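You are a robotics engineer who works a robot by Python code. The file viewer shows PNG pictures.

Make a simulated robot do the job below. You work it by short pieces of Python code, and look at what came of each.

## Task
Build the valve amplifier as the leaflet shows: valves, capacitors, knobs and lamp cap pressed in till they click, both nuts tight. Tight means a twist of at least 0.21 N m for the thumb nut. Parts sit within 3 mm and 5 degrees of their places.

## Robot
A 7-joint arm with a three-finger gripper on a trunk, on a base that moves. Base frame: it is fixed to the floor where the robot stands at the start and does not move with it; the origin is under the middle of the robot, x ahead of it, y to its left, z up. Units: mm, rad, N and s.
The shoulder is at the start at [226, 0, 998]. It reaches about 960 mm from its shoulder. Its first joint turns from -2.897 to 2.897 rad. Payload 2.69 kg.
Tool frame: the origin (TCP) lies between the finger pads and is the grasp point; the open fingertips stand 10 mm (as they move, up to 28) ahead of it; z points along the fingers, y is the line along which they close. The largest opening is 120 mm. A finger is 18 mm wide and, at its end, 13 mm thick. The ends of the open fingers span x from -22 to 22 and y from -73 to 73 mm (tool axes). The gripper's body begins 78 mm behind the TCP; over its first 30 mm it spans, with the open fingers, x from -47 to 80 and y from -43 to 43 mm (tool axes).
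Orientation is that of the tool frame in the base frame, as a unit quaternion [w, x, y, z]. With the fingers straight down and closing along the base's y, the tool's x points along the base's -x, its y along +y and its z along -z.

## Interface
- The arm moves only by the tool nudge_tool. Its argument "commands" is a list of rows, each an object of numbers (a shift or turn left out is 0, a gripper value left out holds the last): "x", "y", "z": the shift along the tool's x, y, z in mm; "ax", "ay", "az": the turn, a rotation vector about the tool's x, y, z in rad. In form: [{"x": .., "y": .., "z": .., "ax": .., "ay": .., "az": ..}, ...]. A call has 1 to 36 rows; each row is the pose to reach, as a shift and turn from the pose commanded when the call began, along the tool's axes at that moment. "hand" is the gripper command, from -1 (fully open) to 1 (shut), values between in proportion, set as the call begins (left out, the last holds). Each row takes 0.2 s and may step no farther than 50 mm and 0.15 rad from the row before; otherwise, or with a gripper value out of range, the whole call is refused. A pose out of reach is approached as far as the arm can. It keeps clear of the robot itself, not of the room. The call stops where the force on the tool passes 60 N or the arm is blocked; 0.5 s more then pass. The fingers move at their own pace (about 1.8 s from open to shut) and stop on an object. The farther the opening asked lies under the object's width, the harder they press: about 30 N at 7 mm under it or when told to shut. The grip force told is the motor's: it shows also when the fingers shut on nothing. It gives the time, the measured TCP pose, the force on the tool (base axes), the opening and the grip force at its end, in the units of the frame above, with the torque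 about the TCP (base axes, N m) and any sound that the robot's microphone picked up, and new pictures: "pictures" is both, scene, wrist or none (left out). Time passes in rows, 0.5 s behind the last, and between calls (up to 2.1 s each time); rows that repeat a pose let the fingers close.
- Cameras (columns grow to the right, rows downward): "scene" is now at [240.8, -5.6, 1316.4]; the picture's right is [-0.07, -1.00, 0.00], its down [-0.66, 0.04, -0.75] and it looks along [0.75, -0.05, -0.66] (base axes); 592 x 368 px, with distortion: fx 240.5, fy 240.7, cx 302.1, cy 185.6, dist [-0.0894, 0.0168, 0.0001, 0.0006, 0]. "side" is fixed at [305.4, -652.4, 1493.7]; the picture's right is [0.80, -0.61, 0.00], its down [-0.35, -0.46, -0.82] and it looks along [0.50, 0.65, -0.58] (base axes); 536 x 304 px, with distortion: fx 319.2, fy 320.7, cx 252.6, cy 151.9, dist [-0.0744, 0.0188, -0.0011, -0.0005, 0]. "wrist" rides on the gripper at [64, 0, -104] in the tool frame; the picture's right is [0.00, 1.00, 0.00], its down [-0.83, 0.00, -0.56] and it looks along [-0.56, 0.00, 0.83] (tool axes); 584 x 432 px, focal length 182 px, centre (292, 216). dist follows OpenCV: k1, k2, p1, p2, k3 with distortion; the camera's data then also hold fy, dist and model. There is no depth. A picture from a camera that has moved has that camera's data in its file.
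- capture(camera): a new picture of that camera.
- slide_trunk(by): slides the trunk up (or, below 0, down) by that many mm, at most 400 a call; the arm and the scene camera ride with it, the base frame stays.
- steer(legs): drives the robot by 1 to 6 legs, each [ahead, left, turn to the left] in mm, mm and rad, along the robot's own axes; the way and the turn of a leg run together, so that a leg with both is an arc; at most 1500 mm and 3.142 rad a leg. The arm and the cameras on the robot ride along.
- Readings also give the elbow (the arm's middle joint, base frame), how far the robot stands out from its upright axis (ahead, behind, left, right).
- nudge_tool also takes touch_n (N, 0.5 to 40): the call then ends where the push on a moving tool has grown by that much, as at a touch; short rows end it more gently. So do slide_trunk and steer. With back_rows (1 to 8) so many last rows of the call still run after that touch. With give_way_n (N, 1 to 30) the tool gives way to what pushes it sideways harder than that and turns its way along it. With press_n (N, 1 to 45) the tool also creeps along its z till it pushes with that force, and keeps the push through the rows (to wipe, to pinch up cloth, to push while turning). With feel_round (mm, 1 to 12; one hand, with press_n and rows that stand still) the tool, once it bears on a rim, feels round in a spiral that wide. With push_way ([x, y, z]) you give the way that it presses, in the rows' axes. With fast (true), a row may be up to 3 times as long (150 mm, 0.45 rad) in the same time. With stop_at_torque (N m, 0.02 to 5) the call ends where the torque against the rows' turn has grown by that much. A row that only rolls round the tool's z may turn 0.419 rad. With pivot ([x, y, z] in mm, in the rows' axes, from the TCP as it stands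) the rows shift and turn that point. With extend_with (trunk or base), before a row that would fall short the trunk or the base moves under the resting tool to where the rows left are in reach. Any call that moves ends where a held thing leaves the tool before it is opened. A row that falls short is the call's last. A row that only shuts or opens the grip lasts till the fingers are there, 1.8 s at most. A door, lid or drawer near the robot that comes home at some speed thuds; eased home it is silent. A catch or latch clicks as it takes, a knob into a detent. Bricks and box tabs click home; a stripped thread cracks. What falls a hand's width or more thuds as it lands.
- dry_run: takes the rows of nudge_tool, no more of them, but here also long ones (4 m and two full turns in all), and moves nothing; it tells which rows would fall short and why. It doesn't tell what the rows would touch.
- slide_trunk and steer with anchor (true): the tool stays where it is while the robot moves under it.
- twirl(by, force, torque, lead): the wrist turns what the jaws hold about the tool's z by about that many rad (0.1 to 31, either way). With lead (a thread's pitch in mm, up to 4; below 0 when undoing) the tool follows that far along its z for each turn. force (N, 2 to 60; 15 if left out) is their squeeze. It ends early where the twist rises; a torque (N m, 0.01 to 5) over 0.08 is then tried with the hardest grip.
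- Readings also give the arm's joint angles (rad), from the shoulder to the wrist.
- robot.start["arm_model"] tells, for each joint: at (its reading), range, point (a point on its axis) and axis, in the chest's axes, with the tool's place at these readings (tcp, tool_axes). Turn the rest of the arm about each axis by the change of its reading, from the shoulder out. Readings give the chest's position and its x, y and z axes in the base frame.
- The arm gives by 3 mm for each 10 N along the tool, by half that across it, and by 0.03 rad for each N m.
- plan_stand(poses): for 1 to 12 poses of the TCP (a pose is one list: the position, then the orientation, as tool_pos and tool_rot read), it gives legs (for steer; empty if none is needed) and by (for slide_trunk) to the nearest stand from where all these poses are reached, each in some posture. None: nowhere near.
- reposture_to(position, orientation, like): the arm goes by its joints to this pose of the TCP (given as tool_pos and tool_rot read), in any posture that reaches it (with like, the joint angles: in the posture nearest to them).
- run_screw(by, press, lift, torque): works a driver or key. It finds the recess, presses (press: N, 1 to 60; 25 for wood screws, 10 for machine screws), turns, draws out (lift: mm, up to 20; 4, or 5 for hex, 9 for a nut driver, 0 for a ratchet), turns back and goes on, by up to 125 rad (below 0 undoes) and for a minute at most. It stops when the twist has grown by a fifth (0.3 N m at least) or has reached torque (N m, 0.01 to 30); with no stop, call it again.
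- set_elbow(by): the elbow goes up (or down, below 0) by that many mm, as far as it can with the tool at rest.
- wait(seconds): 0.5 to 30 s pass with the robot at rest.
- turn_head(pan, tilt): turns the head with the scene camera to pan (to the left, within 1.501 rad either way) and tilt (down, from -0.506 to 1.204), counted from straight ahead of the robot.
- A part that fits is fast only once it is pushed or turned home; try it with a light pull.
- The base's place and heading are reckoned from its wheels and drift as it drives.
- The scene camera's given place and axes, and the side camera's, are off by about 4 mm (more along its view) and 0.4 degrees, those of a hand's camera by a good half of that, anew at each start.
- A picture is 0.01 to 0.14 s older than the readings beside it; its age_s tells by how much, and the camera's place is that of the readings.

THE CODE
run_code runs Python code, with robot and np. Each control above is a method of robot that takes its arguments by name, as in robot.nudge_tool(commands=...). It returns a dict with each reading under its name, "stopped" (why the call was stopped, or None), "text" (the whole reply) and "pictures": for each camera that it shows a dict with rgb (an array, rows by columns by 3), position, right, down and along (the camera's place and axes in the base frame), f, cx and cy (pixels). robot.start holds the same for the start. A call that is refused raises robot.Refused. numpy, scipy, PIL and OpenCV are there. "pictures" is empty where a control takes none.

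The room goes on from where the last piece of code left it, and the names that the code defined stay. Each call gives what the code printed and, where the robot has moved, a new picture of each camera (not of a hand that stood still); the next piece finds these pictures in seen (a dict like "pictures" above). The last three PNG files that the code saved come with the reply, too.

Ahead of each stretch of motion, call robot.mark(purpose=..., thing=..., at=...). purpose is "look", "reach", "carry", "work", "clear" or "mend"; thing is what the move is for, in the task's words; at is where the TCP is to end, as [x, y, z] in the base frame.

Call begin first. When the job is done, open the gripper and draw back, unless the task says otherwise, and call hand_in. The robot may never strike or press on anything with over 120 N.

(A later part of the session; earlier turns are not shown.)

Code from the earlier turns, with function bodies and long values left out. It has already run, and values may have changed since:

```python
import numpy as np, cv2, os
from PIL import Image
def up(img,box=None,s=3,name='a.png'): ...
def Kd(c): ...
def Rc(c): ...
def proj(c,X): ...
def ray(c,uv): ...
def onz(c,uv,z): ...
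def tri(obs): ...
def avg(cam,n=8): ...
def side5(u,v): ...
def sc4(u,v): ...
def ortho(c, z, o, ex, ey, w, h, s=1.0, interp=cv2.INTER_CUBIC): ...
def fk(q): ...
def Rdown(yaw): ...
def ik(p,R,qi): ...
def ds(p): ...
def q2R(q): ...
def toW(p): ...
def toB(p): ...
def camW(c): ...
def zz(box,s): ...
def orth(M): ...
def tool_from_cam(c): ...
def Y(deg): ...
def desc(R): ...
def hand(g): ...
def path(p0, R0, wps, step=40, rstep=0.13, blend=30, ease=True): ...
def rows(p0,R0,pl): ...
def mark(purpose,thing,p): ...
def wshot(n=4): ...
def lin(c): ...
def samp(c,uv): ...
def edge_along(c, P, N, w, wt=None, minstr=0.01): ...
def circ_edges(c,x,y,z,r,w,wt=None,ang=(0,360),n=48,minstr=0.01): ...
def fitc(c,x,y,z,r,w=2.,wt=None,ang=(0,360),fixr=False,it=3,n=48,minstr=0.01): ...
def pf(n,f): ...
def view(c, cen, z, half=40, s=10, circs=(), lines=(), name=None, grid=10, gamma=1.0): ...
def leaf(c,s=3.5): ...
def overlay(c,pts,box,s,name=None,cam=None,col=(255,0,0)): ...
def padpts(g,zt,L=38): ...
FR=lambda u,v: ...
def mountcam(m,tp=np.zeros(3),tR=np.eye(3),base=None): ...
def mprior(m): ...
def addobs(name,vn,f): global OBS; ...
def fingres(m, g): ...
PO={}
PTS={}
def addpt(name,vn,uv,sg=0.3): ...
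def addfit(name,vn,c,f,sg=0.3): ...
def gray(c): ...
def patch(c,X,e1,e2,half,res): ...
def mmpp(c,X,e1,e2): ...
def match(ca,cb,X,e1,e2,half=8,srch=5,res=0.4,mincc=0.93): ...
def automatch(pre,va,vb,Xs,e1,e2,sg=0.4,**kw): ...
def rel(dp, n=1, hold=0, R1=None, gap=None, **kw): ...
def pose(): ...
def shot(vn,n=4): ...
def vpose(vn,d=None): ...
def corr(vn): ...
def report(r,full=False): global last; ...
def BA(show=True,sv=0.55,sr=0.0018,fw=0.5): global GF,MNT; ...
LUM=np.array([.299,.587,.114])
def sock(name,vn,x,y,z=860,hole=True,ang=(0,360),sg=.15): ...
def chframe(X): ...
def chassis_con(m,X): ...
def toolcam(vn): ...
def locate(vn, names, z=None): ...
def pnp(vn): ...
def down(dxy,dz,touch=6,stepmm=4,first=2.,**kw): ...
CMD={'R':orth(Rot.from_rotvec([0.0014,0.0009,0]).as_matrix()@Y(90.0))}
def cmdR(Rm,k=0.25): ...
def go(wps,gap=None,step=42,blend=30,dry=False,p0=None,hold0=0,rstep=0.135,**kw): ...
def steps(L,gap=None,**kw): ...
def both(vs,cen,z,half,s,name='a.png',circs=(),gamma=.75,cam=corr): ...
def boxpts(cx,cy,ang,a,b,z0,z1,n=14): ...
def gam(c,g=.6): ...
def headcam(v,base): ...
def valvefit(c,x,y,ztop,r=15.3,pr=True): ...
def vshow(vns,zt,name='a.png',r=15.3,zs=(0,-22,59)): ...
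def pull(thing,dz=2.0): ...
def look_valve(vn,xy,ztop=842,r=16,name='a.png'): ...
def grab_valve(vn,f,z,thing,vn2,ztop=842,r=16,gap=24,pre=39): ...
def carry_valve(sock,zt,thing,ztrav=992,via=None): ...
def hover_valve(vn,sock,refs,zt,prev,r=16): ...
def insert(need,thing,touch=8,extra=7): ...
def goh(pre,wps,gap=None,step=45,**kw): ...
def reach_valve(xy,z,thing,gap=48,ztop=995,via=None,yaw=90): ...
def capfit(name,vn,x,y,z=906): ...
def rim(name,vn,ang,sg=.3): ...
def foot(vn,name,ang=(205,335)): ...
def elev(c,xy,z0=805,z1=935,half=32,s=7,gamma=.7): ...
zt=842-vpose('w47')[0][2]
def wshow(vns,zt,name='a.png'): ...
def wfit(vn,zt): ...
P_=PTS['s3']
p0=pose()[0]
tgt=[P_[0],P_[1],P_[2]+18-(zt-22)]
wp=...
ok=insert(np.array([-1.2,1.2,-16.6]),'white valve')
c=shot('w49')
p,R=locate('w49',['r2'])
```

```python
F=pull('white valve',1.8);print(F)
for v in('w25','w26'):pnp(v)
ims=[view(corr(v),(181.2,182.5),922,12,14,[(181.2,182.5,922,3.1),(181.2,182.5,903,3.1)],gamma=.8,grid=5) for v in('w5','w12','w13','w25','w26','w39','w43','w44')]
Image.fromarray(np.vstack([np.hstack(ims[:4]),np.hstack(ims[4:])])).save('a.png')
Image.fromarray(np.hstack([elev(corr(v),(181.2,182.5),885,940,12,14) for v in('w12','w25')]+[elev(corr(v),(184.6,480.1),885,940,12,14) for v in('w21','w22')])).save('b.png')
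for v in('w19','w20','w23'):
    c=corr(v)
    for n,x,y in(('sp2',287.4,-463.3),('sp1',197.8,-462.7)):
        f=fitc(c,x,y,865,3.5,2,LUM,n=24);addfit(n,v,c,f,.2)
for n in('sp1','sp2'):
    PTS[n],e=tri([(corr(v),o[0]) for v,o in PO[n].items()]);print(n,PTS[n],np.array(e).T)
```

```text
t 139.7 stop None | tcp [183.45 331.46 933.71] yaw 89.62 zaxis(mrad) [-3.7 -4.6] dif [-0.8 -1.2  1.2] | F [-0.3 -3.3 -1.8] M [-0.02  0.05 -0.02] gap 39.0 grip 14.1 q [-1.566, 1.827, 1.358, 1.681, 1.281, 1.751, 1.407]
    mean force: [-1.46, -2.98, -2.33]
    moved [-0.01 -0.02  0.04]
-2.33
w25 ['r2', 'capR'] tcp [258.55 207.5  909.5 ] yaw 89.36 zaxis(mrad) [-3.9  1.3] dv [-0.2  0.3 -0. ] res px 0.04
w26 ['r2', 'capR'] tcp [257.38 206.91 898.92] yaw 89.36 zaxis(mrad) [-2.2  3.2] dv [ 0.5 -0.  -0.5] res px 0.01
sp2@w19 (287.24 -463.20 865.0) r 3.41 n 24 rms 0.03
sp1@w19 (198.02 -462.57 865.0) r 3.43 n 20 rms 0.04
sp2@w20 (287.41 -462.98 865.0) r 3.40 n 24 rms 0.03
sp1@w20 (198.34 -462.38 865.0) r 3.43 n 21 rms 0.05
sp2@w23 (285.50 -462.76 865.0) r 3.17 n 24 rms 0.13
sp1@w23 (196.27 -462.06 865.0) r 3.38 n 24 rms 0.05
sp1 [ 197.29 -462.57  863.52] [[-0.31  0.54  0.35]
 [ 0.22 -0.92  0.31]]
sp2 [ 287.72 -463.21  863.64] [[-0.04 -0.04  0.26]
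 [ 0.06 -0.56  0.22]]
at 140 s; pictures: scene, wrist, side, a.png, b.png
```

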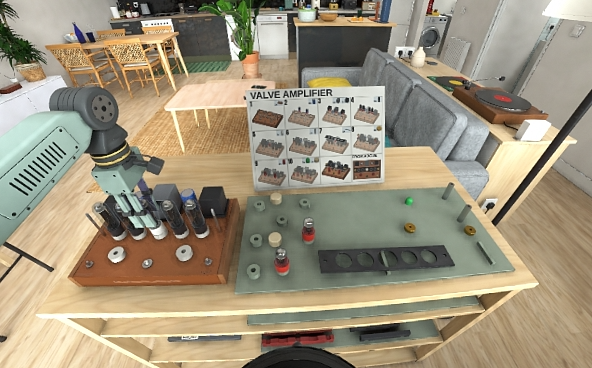

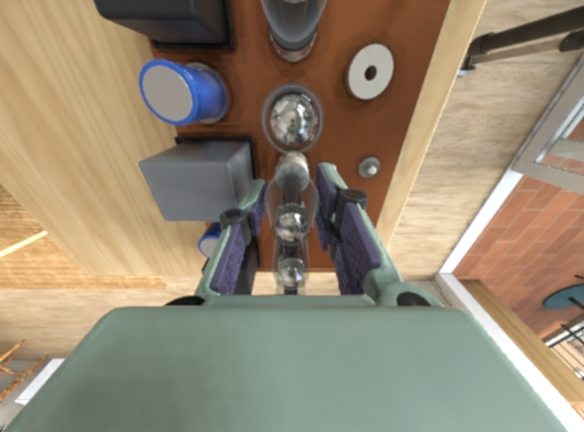

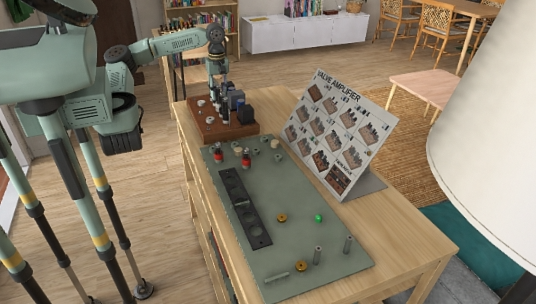

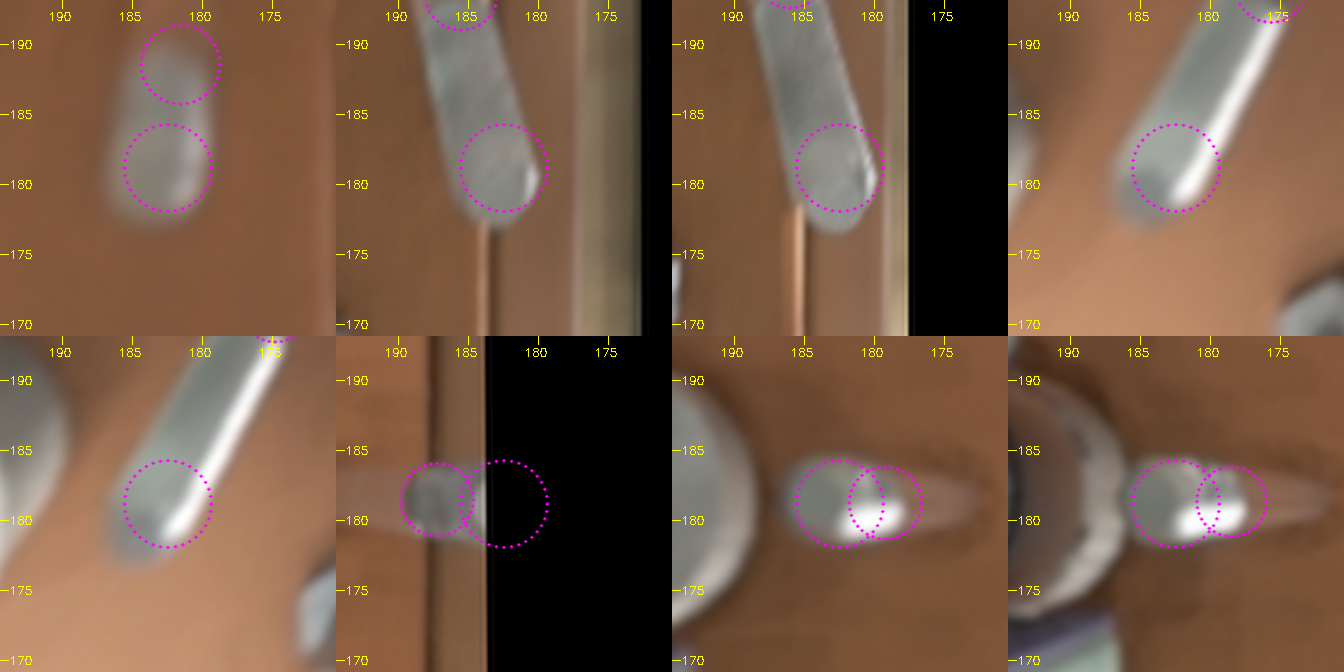

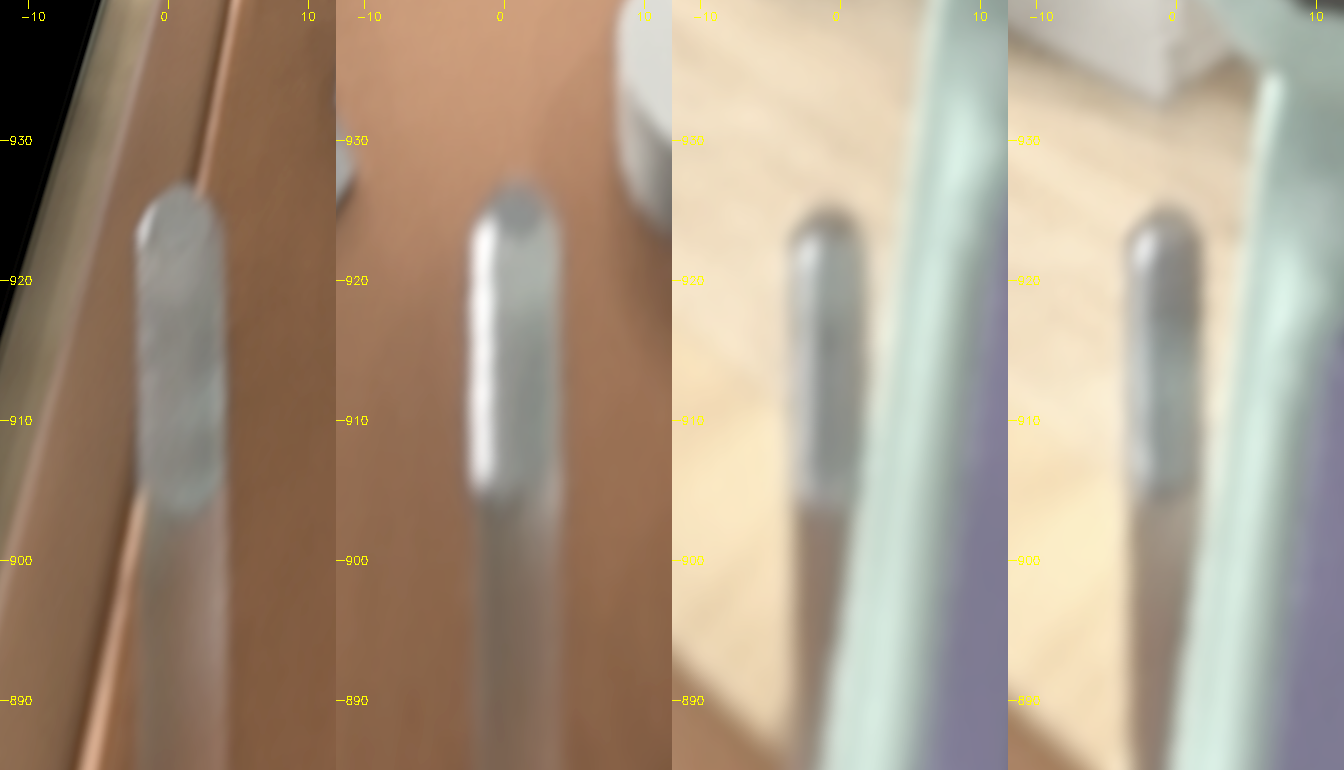

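```python
PTS['studR']=np.array([181.25,183.45,925]);PTS['studL']=np.array([184.6,479.15,925])
def reach(tgt,thing,gap,ztop,zin,yaw=90,step=45,pre=2,dry=False):
    p0=pose()[0];v=np.array([tgt[0]-p0[0],tgt[1]-p0[1]]);v=v/np.linalg.norm(v);y0=CMD['R']
    wp=[([p0[0],p0[1],ztop-12],y0,32),([p0[0]+35*v[0],p0[1]+35*v[1],ztop+8],y0),([tgt[0]-35*v[0],tgt[1]-35*v[1],zin+25],Y(yaw)),([tgt[0],tgt[1],zin],Y(yaw)),(tgt,Y(yaw),24)]
    if dry: return go(wp,dry=True,hold0=2,step=step)
    mark('reach',thing,tgt);return goh([(0,0,0)]*pre,wp,gap=gap,step=step)
p0=pose()[0];tgt=[287.5,-463.1,864]
wp=[([p0[0],p0[1],995],CMD['R'],32),([190,295,1012],Y(90)),([225,0,995],Y(90)),([283,-430,940],Y(90)),([287.5,-463.1,915],Y(90)),(tgt,Y(90),24)]
go(wp,dry=True,hold0=2,step=45)
mark('reach','spacer',tgt);r=goh([(0,0,0)]*2,wp,gap=46)
def look_sp(vn,xy,z=863.8):
    c=shot(vn,3);f=fitc(c,xy[0],xy[1],z,3.5,2.5,LUM,n=24);f=fitc(c,f['x'],f['y'],z,3.5,1.5,LUM,n=24);pf('bore',f);fo=fitc(c,f['x'],f['y'],z,8,1.5,None);pf('outer',fo)
    Image.fromarray(np.hstack([view(c,(xy[0],xy[1]-2),zz_,16,16,[(f['x'],f['y'],zz_,8)],gamma=.9,grid=5) for zz_ in(z,807.5)])).save('a.png')
    p=vpose(vn)[0];print('offset',f['x']-p[0],f['y']-p[1]);return f
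f=look_sp('w50',tgt)
```

```text
26 every row is in reach
t 145.6 stop None | tcp [ 288.49 -464.83  866.47] yaw 90.11 zaxis(mrad) [ 5.4 -0.6] dif [-0.8 -0.1 -1.1] | F [ 0.9 -0.   0.1] M [ 0.01  0.01 -0.02] gap 45.6 grip 0.0 q [0.382, 1.787, 1.707, 0.771, 1.328, 1.63, 0.422]
    rows 26 miss [ 0.99 -1.73  2.47]
bore (287.36 -463.01 863.8) r 3.23 n 24 rms 0.03
outer (287.45 -463.06 863.8) r 7.99 n 43 rms 0.16
offset -1.1266957427512807 1.8138794620588214
at 146 s; pictures: scene, wrist, side, a.png
```

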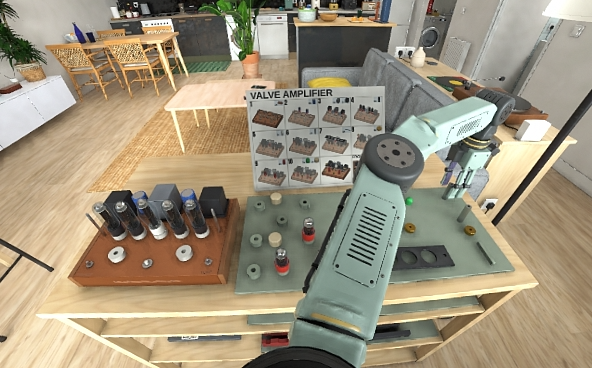

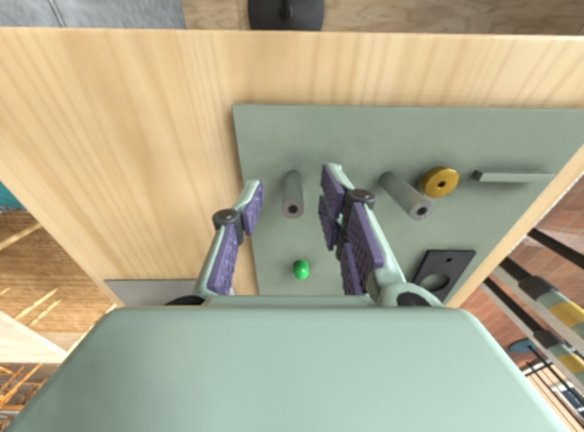

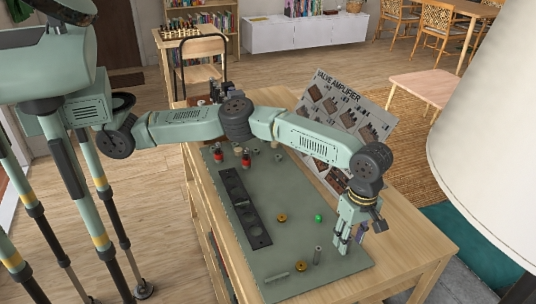

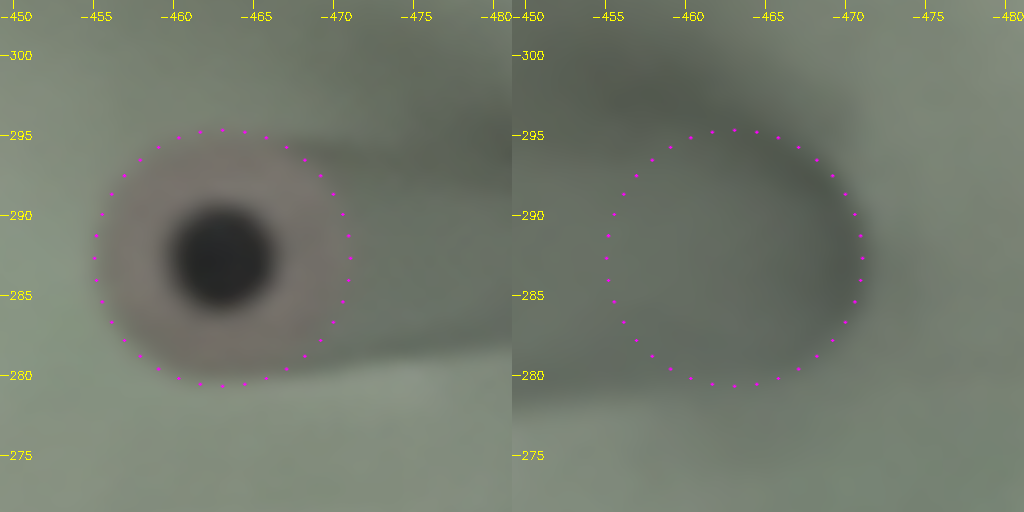

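```python
def grab_sp(vn,f,vn2,z=863.5):
    p=vpose(vn)[0];d=np.array([f['x']-p[0],f['y']-p[1],z-p[2]]);mark('reach','spacer',p+d)
    if np.abs(d[:2]).max()>1:
        steps([d],gap=25);steps([(0,0,0)]*2,gap=7)
    else: steps([d]*3,gap=7)
    shot(vn2,4);zt=863.8-vpose(vn2)[0][2];print('zt',zt);return zt,sp_inhand([vn2],zt)
def sp_inhand(vns,zt):
    ims=[]
    for vn in vns:
        t=toolcam(vn);f=fitc(t,-.5,0,zt,3.3,2.5,LUM,n=24);f=fitc(t,f['x'],f['y'],zt,3.3,1.5,LUM,n=24);pf('bore in hand',f)
        ims.append(np.hstack([view(t,(0,-2),z,14,16,[(f['x'],f['y'],z,8)],gamma=.9,grid=5) for z in(zt,zt-56.3)]))
    Image.fromarray(np.vstack(ims)).save('a.png');return f
zt,g=grab_sp('w50',f,'w51')
up(corr('w51')['rgb'],(242,150,342,250),9,'b.png')
```

```text
t 146.2 stop None | tcp [ 286.74 -461.91  863.15] yaw 90.21 zaxis(mrad) [ 6.2 -0.2] dif [ 0.9 -1.4 -0.5] | F [ 0.7 -1.3 -0.2] M [ 0.01 -0.01  0.02] gap 24.6 grip 0.1 q [0.365, 1.787, 1.705, 0.806, 1.328, 1.621, 0.405]
    moved [-1.75  2.91 -3.33]
t 147.1 stop None | tcp [ 286.75 -461.96  863.15] yaw 90.20 zaxis(mrad) [ 6.2 -0.2] dif [ 0.9 -1.3 -0.5] | F [-0.8  0.7  0.6] M [0.05 0.02 0.02] gap 14.9 grip 19.0 q [0.365, 1.787, 1.705, 0.805, 1.328, 1.621, 0.407]
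    mean force: [0.14, 0.33, 0.34]
    moved [ 0.02 -0.05  0.  ]
zt 0.6516639233750539
bore in hand (-0.94 -0.78 0.7) r 3.33 n 24 rms 0.08
at 147 s; pictures: scene, wrist, side, a.png, b.png
```

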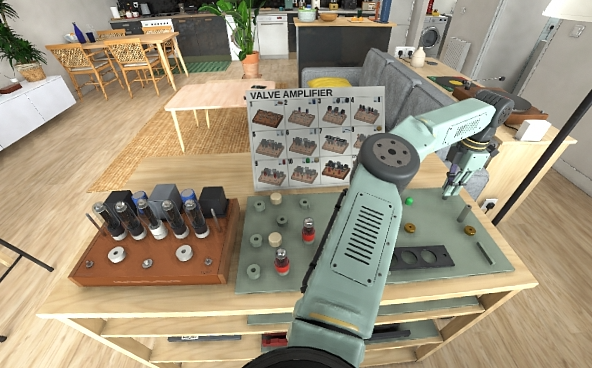

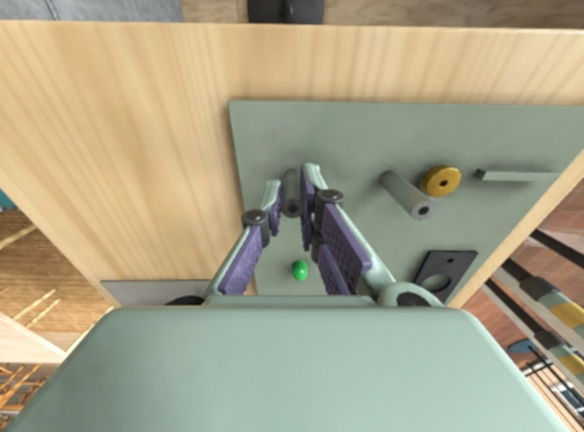

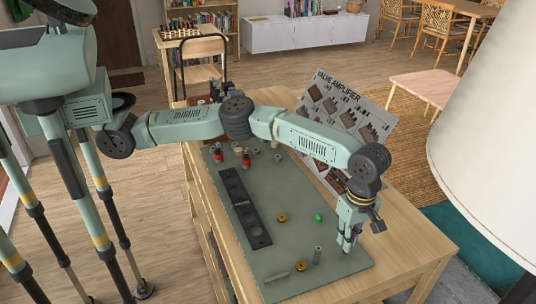

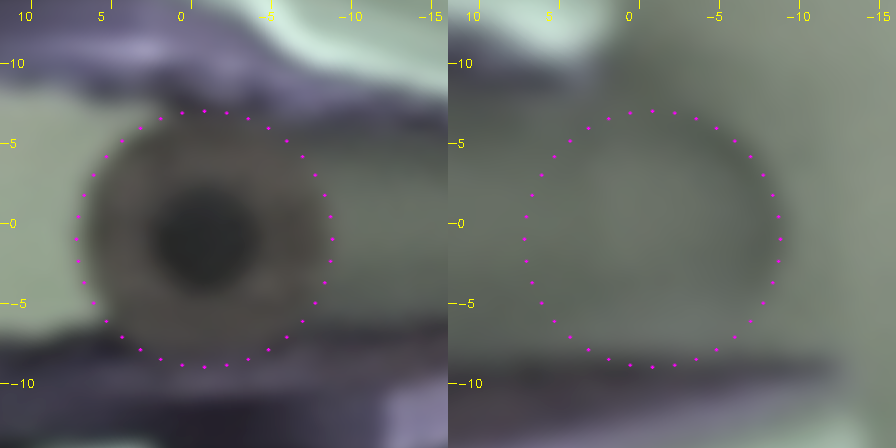

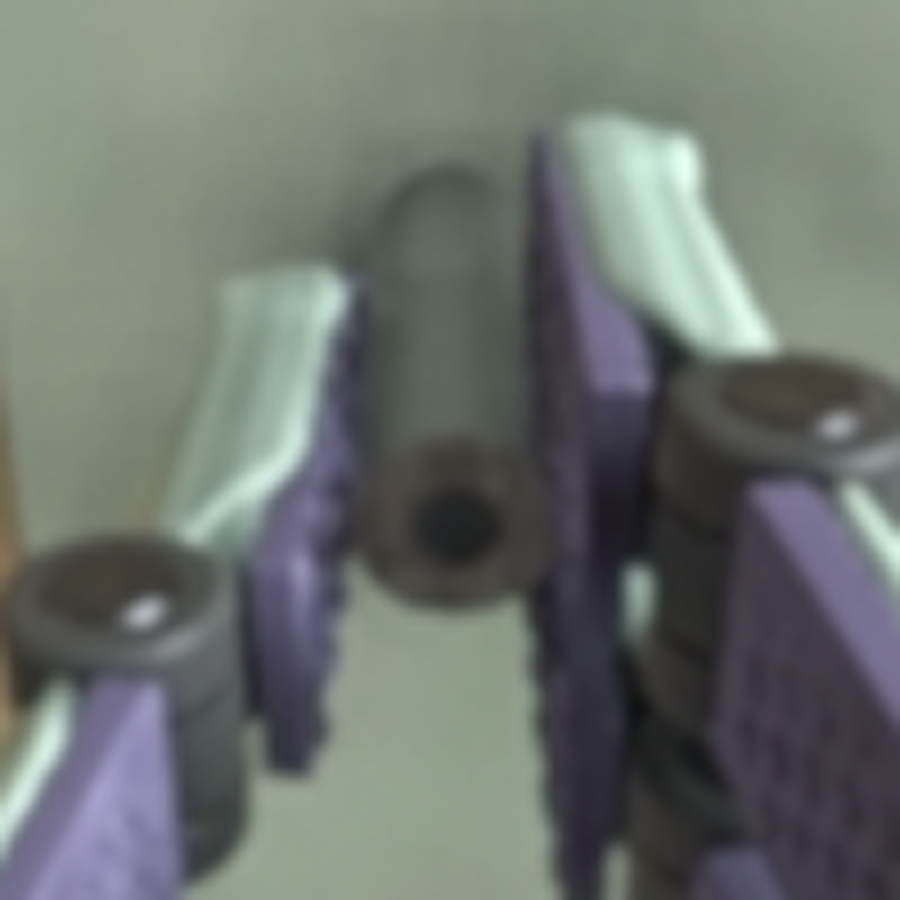

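```python
S_=PTS['studL'];p0=pose()[0];tgt=[S_[0]+.7,S_[1]+.8,925+5+56.3-zt]
wp=[([p0[0],p0[1],910],Y(90),28),([283,-420,945],Y(90)),([235,120,1030],Y(90)),([192,450,1035],Y(90)),([tgt[0],tgt[1],1015],Y(90),30),(tgt,Y(90),16)]
go(wp,dry=True,step=46)
mark('carry','spacer',tgt);r=go(wp,step=46,blend=28)
c=shot('w52');up(gam(c,.8)['rgb'],(152,0,472,280),4.5,'b.png')
capfit('capL','w52',259.5,394);p,R=locate('w52',['r1']);g=sp_inhand(['w51','w52'],zt)
both(['w52'],S_-[0,5,0],925,20,18,name='c.png',circs=[(*S_,3),(*S_[:2],906,3),(*S_[:2],846,3)])
```

```text
27 every row is in reach
t 152.8 stop None | tcp [184.65 481.65 984.74] yaw 90.17 zaxis(mrad) [-2.1  2.9] dif [-1.   0.2 -1.1] | F [-0.1  1.  -0.5] M [ 0.02  0.01 -0.02] gap 14.9 grip 19.6 q [-1.459, 1.878, 1.4, 1.107, 1.367, 1.857, 1.866]
    rows 27 miss [-0.65  1.7  -0.9 ]
capL@w52 (259.49 394.72 906.0) r 14.05 n 48 rms 0.07
w52 ['r1', 'capL'] tcp [184.76 481.08 984.9 ] yaw 90.23 zaxis(mrad) [-2.1  2.1] dv [ 0.1 -0.6  0.2] res px 0.06
bore in hand (-0.94 -0.78 0.7) r 3.33 n 24 rms 0.08
bore in hand (-0.84 -0.75 0.7) r 3.35 n 24 rms 0.10
at 153 s; pictures: scene, wrist, side, b.png, a.png, c.png
```

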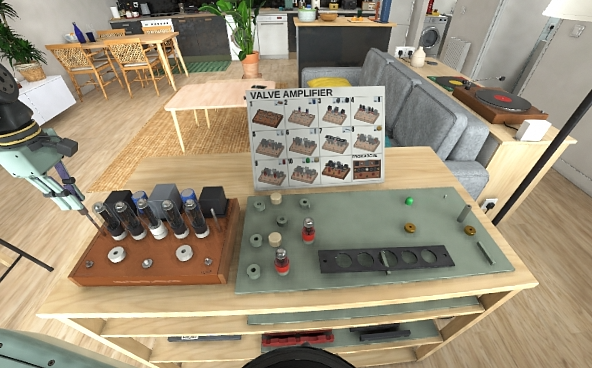

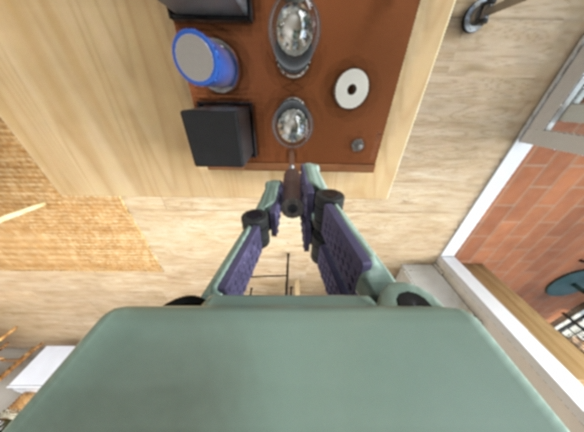

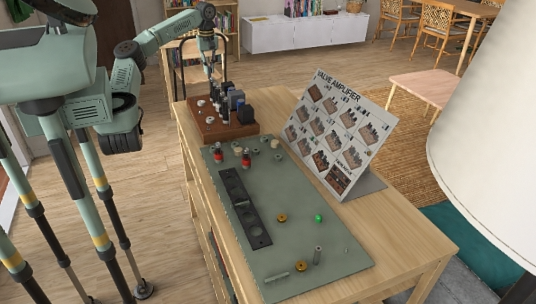

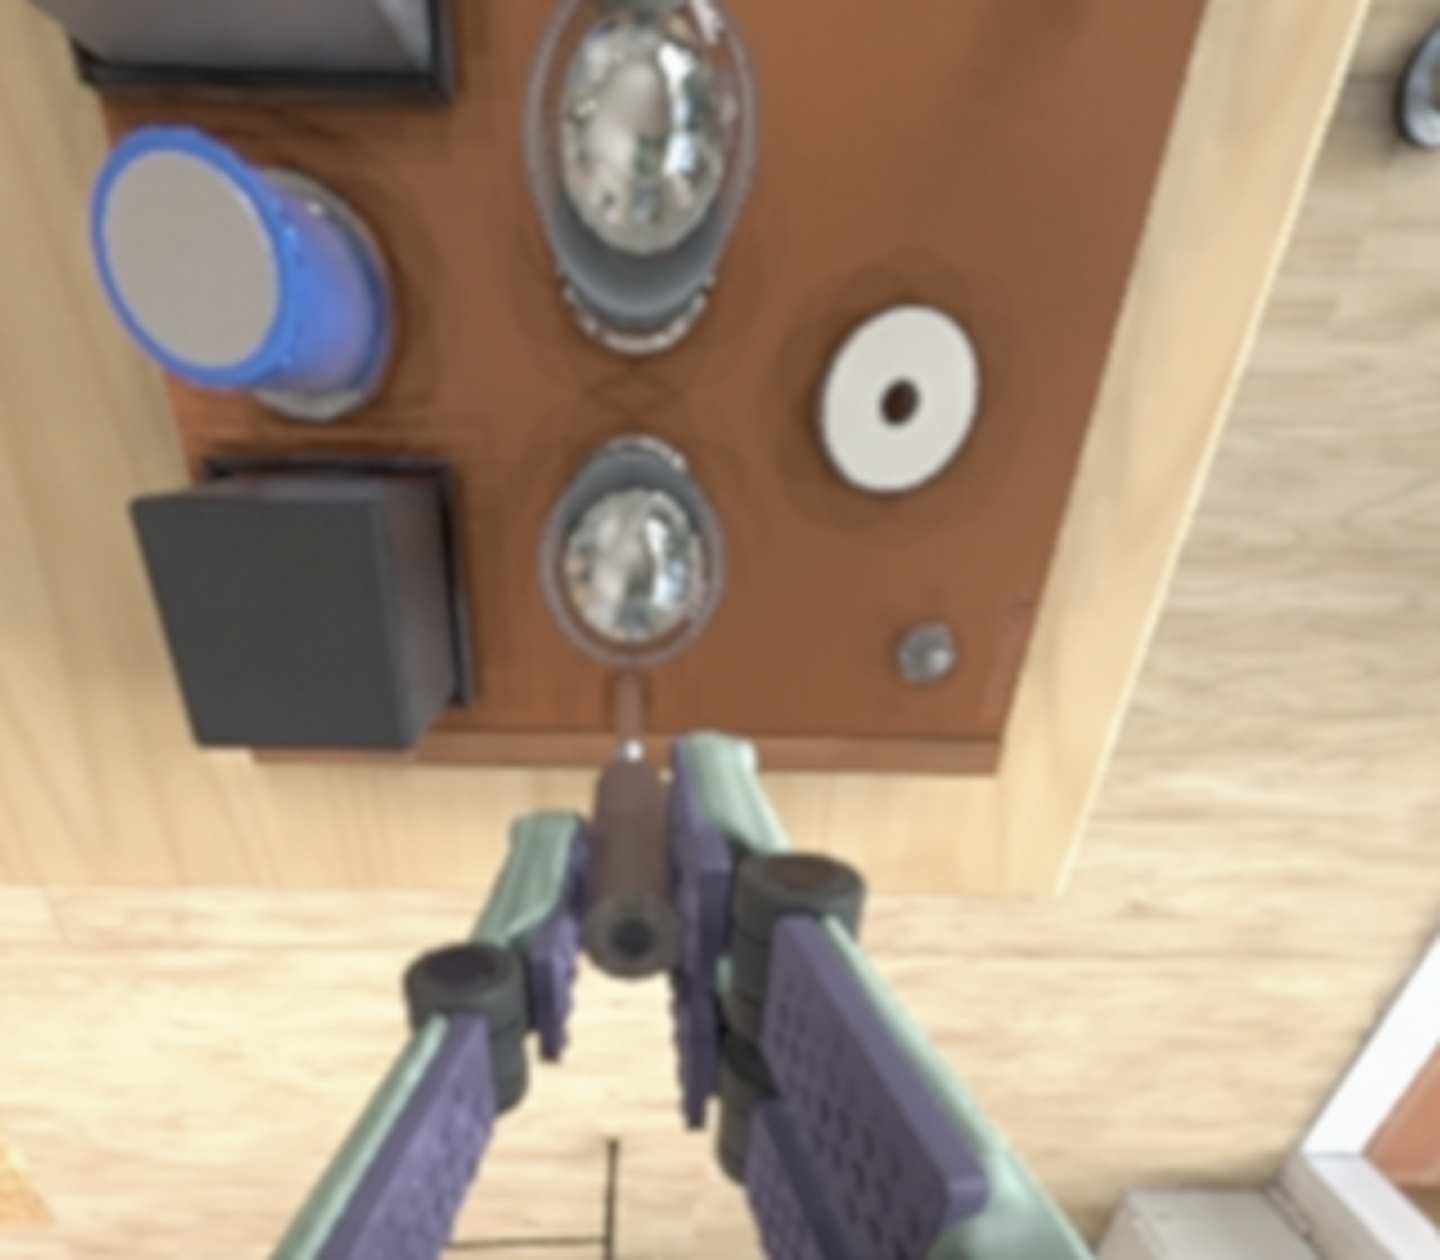

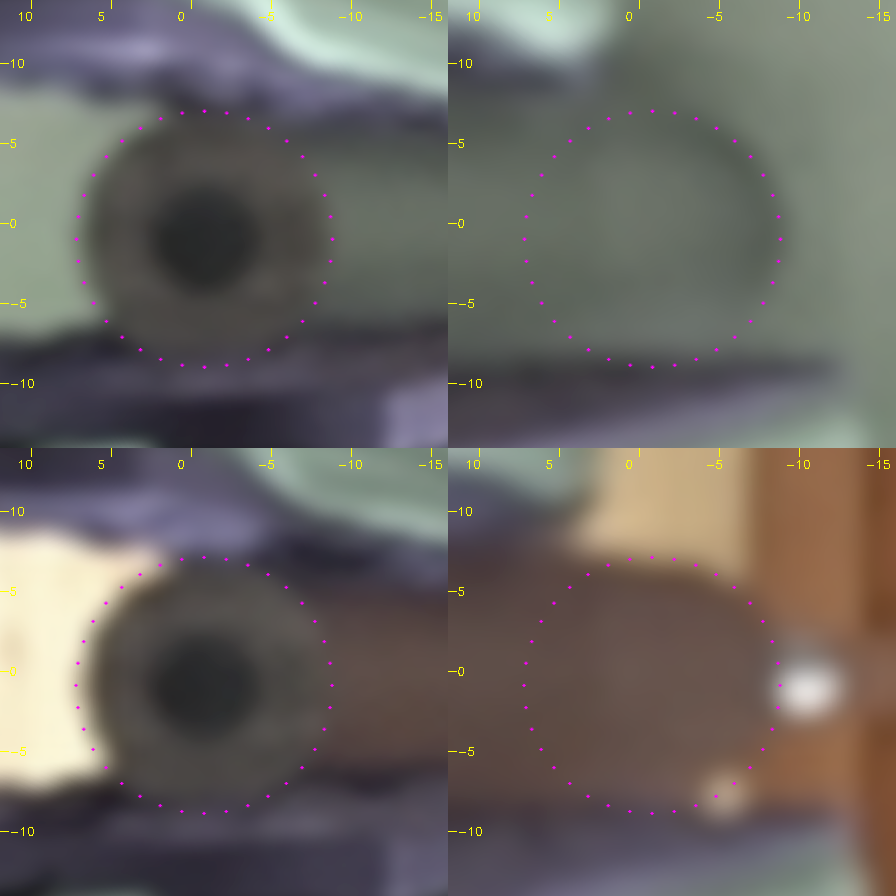

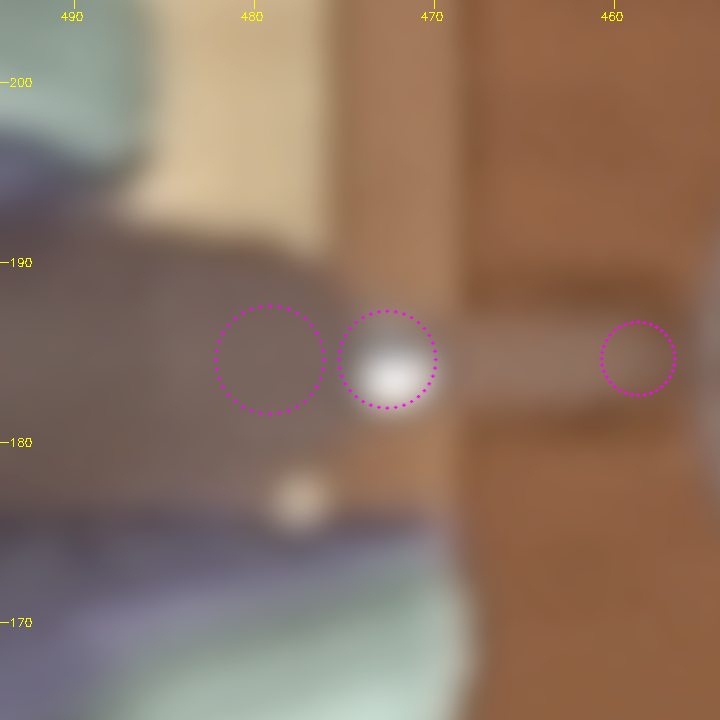

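```python
def slide(dxy,dz,thing,touch=6):
    p0=pose()[0];mark('carry',thing,p0+[dxy[0],dxy[1],-dz])
    zs=[1,2.5,5,8]+list(np.arange(12,dz-3,5))+[dz-1,dz+2,dz+5,dz+7]
    return steps([(dxy[0],dxy[1],-z) for z in zs],touch_n=touch)
r=slide((.8,-1.3),83.3,'spacer')
c=shot('w53');up(gam(c,.8)['rgb'],(152,0,472,280),4,'b.png');g=sp_inhand(['w53'],zt);print('bottom',pose()[0][2]+zt-56.3)
```

```text
t 155.1 stop stopped in row 9: the force on the tool changed by as much as was asked; the commanded pose now lies on the row's line, as far along as the tool got | tcp [185.15 479.14 964.05] yaw 90.16 zaxis(mrad) [-0.4  1.5] dif [-0.7  0.1  0.3] | F [ 0.6  0.2 -0.4] M [ 0.02 -0.   -0.04] gap 14.9 grip 18.7 q [-1.475, 1.848, 1.408, 1.154, 1.375, 1.827, 1.841]
    stopped in row 9: the force on the tool changed by as much as was asked; the commanded pose now lies on the row's line, as far along as the tool got
    moved [  0.49  -2.51 -20.7 ]
bore in hand (-0.81 -0.74 0.7) r 3.37 n 24 rms 0.12
bottom 908.3997317182423
at 155 s; pictures: scene, wrist, side, b.png, a.png
```

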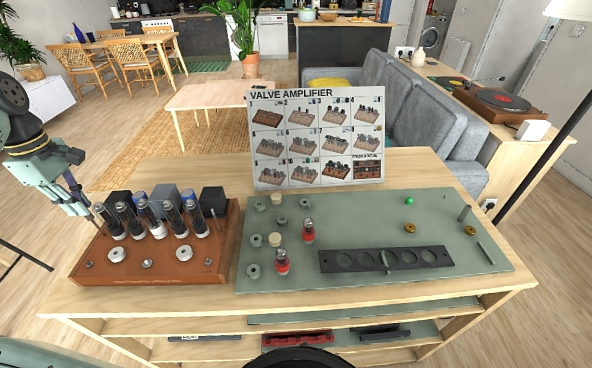

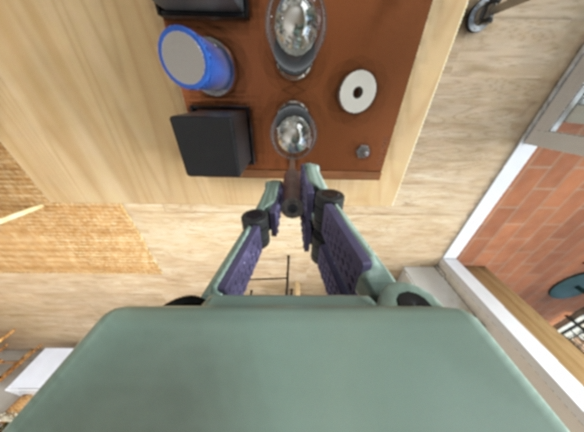

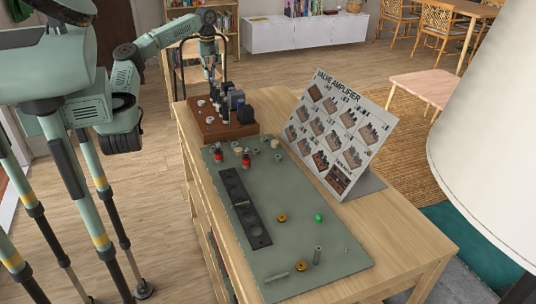

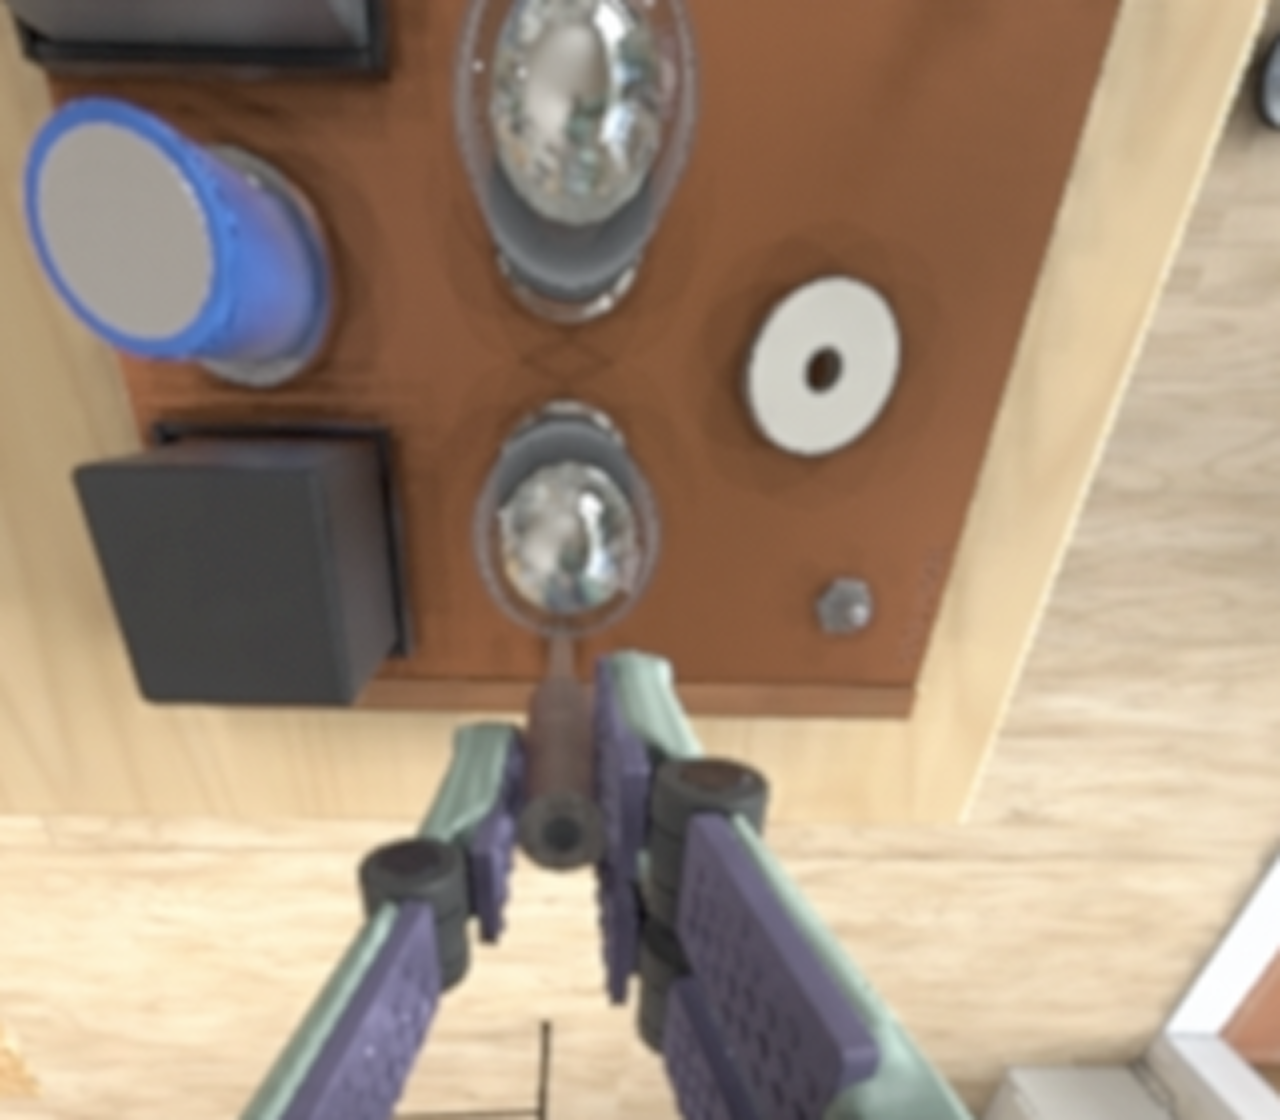

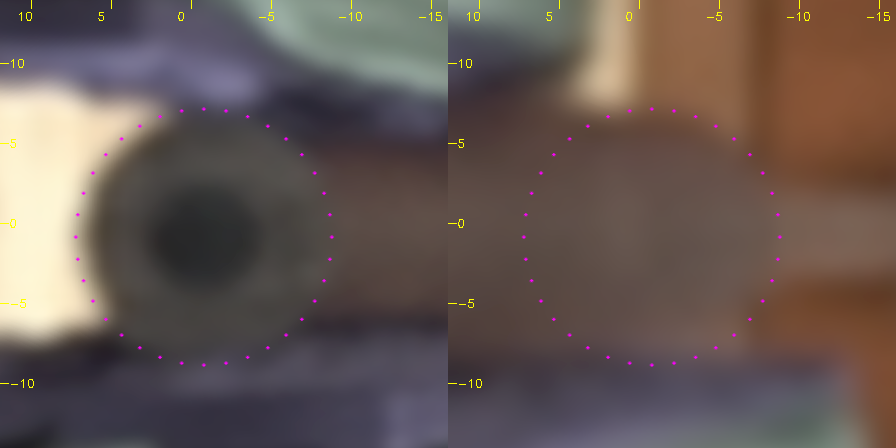

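```python
capfit('capL','w53',259.5,394);p,R=locate('w53',['r1'])
ft=p+R@Y(90).T@np.array([-.85,-.75,zt-56.3]);print(ft,S_-ft)
both(['w52','w53'],S_-[0,5,0],908,16,20,name='c.png',circs=[(*S_[:2],908,3),(*S_[:2],846,3),(*S_[:2],908,8)],gamma=1)
```

```text
capL@w53 (259.46 394.86 906.0) r 14.07 n 48 rms 0.06
w53 ['r1', 'capL'] tcp [185.27 478.48 964.38] yaw 90.20 zaxis(mrad) [-0.5  0.8] dv [ 0.1 -0.7  0.3] res px 0.03
[184.4  477.77 908.73] [ 0.2   1.38 16.27]
at 155 s; pictures: c.png
```

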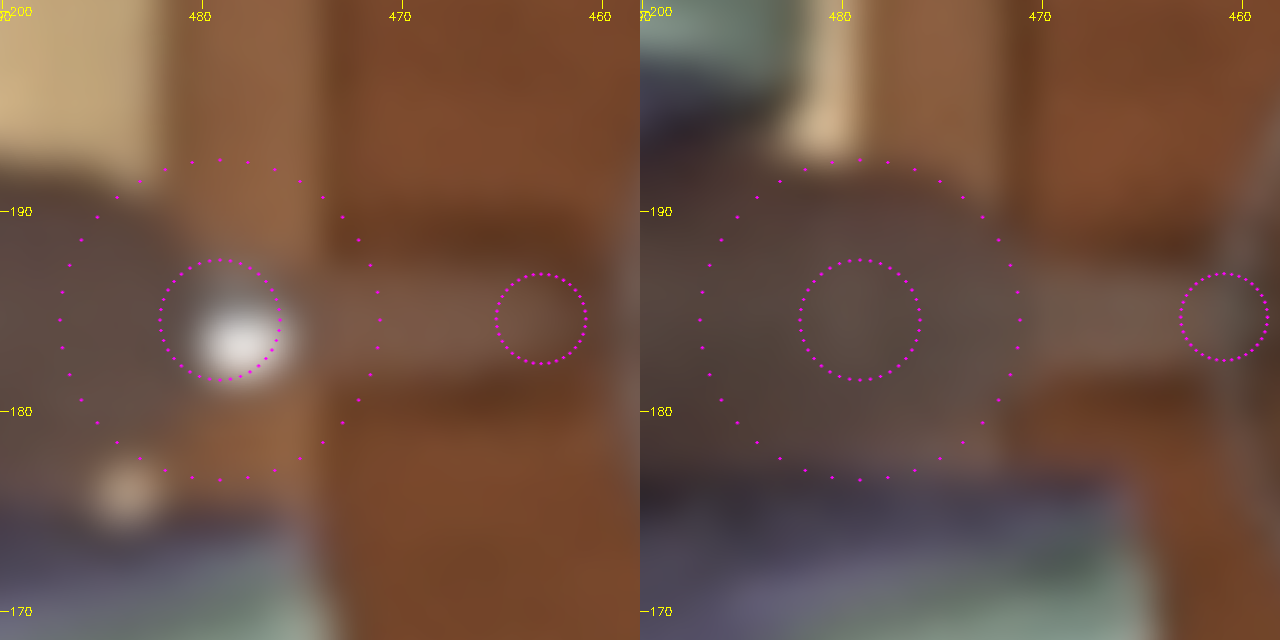

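```python
def slide2(dxy,dz,thing,touch=6):
    p0=pose()[0];mark('carry',thing,p0+[dxy[0],dxy[1],-dz])
    zs=[-.5,-.5,1.5,4,8]+list(np.arange(13,dz-3,5))+[dz-1,dz+2,dz+5,dz+7]
    return steps([(dxy[0],dxy[1],-z) for z in zs],touch_n=touch)
r=slide2((.2,1.2),62.7,'spacer')
c=shot('w54');up(gam(c,.8)['rgb'],(152,0,472,280),4,'b.png');g=sp_inhand(['w54'],zt);print('bottom',pose()[0][2]+zt-56.3)
```

```text
t 159.5 stop stopped in row 19: the force on the tool changed by as much as was asked; the commanded pose now lies on the row's line, as far along as the tool got | tcp [185.77 479.84 902.1 ] yaw 90.17 zaxis(mrad) [1.3 4.7] dif [-0.7 -1.1 -0.8] | F [-0.2 -0.9  0.9] M [ 0.04  0.01 -0.03] gap 14.9 grip 19.2 q [-1.513, 1.765, 1.456, 1.251, 1.424, 1.738, 1.806]
    stopped in row 19: the force on the tool changed by as much as was asked; the commanded pose now lies on the row's line, as far along as the tool got
    moved [  0.62   0.7  -61.95]
bore in hand (-0.77 -0.13 0.7) r 2.63 n 18 rms 0.23
bottom 846.4516176335378
at 159 s; pictures: scene, wrist, side, b.png, a.png
```

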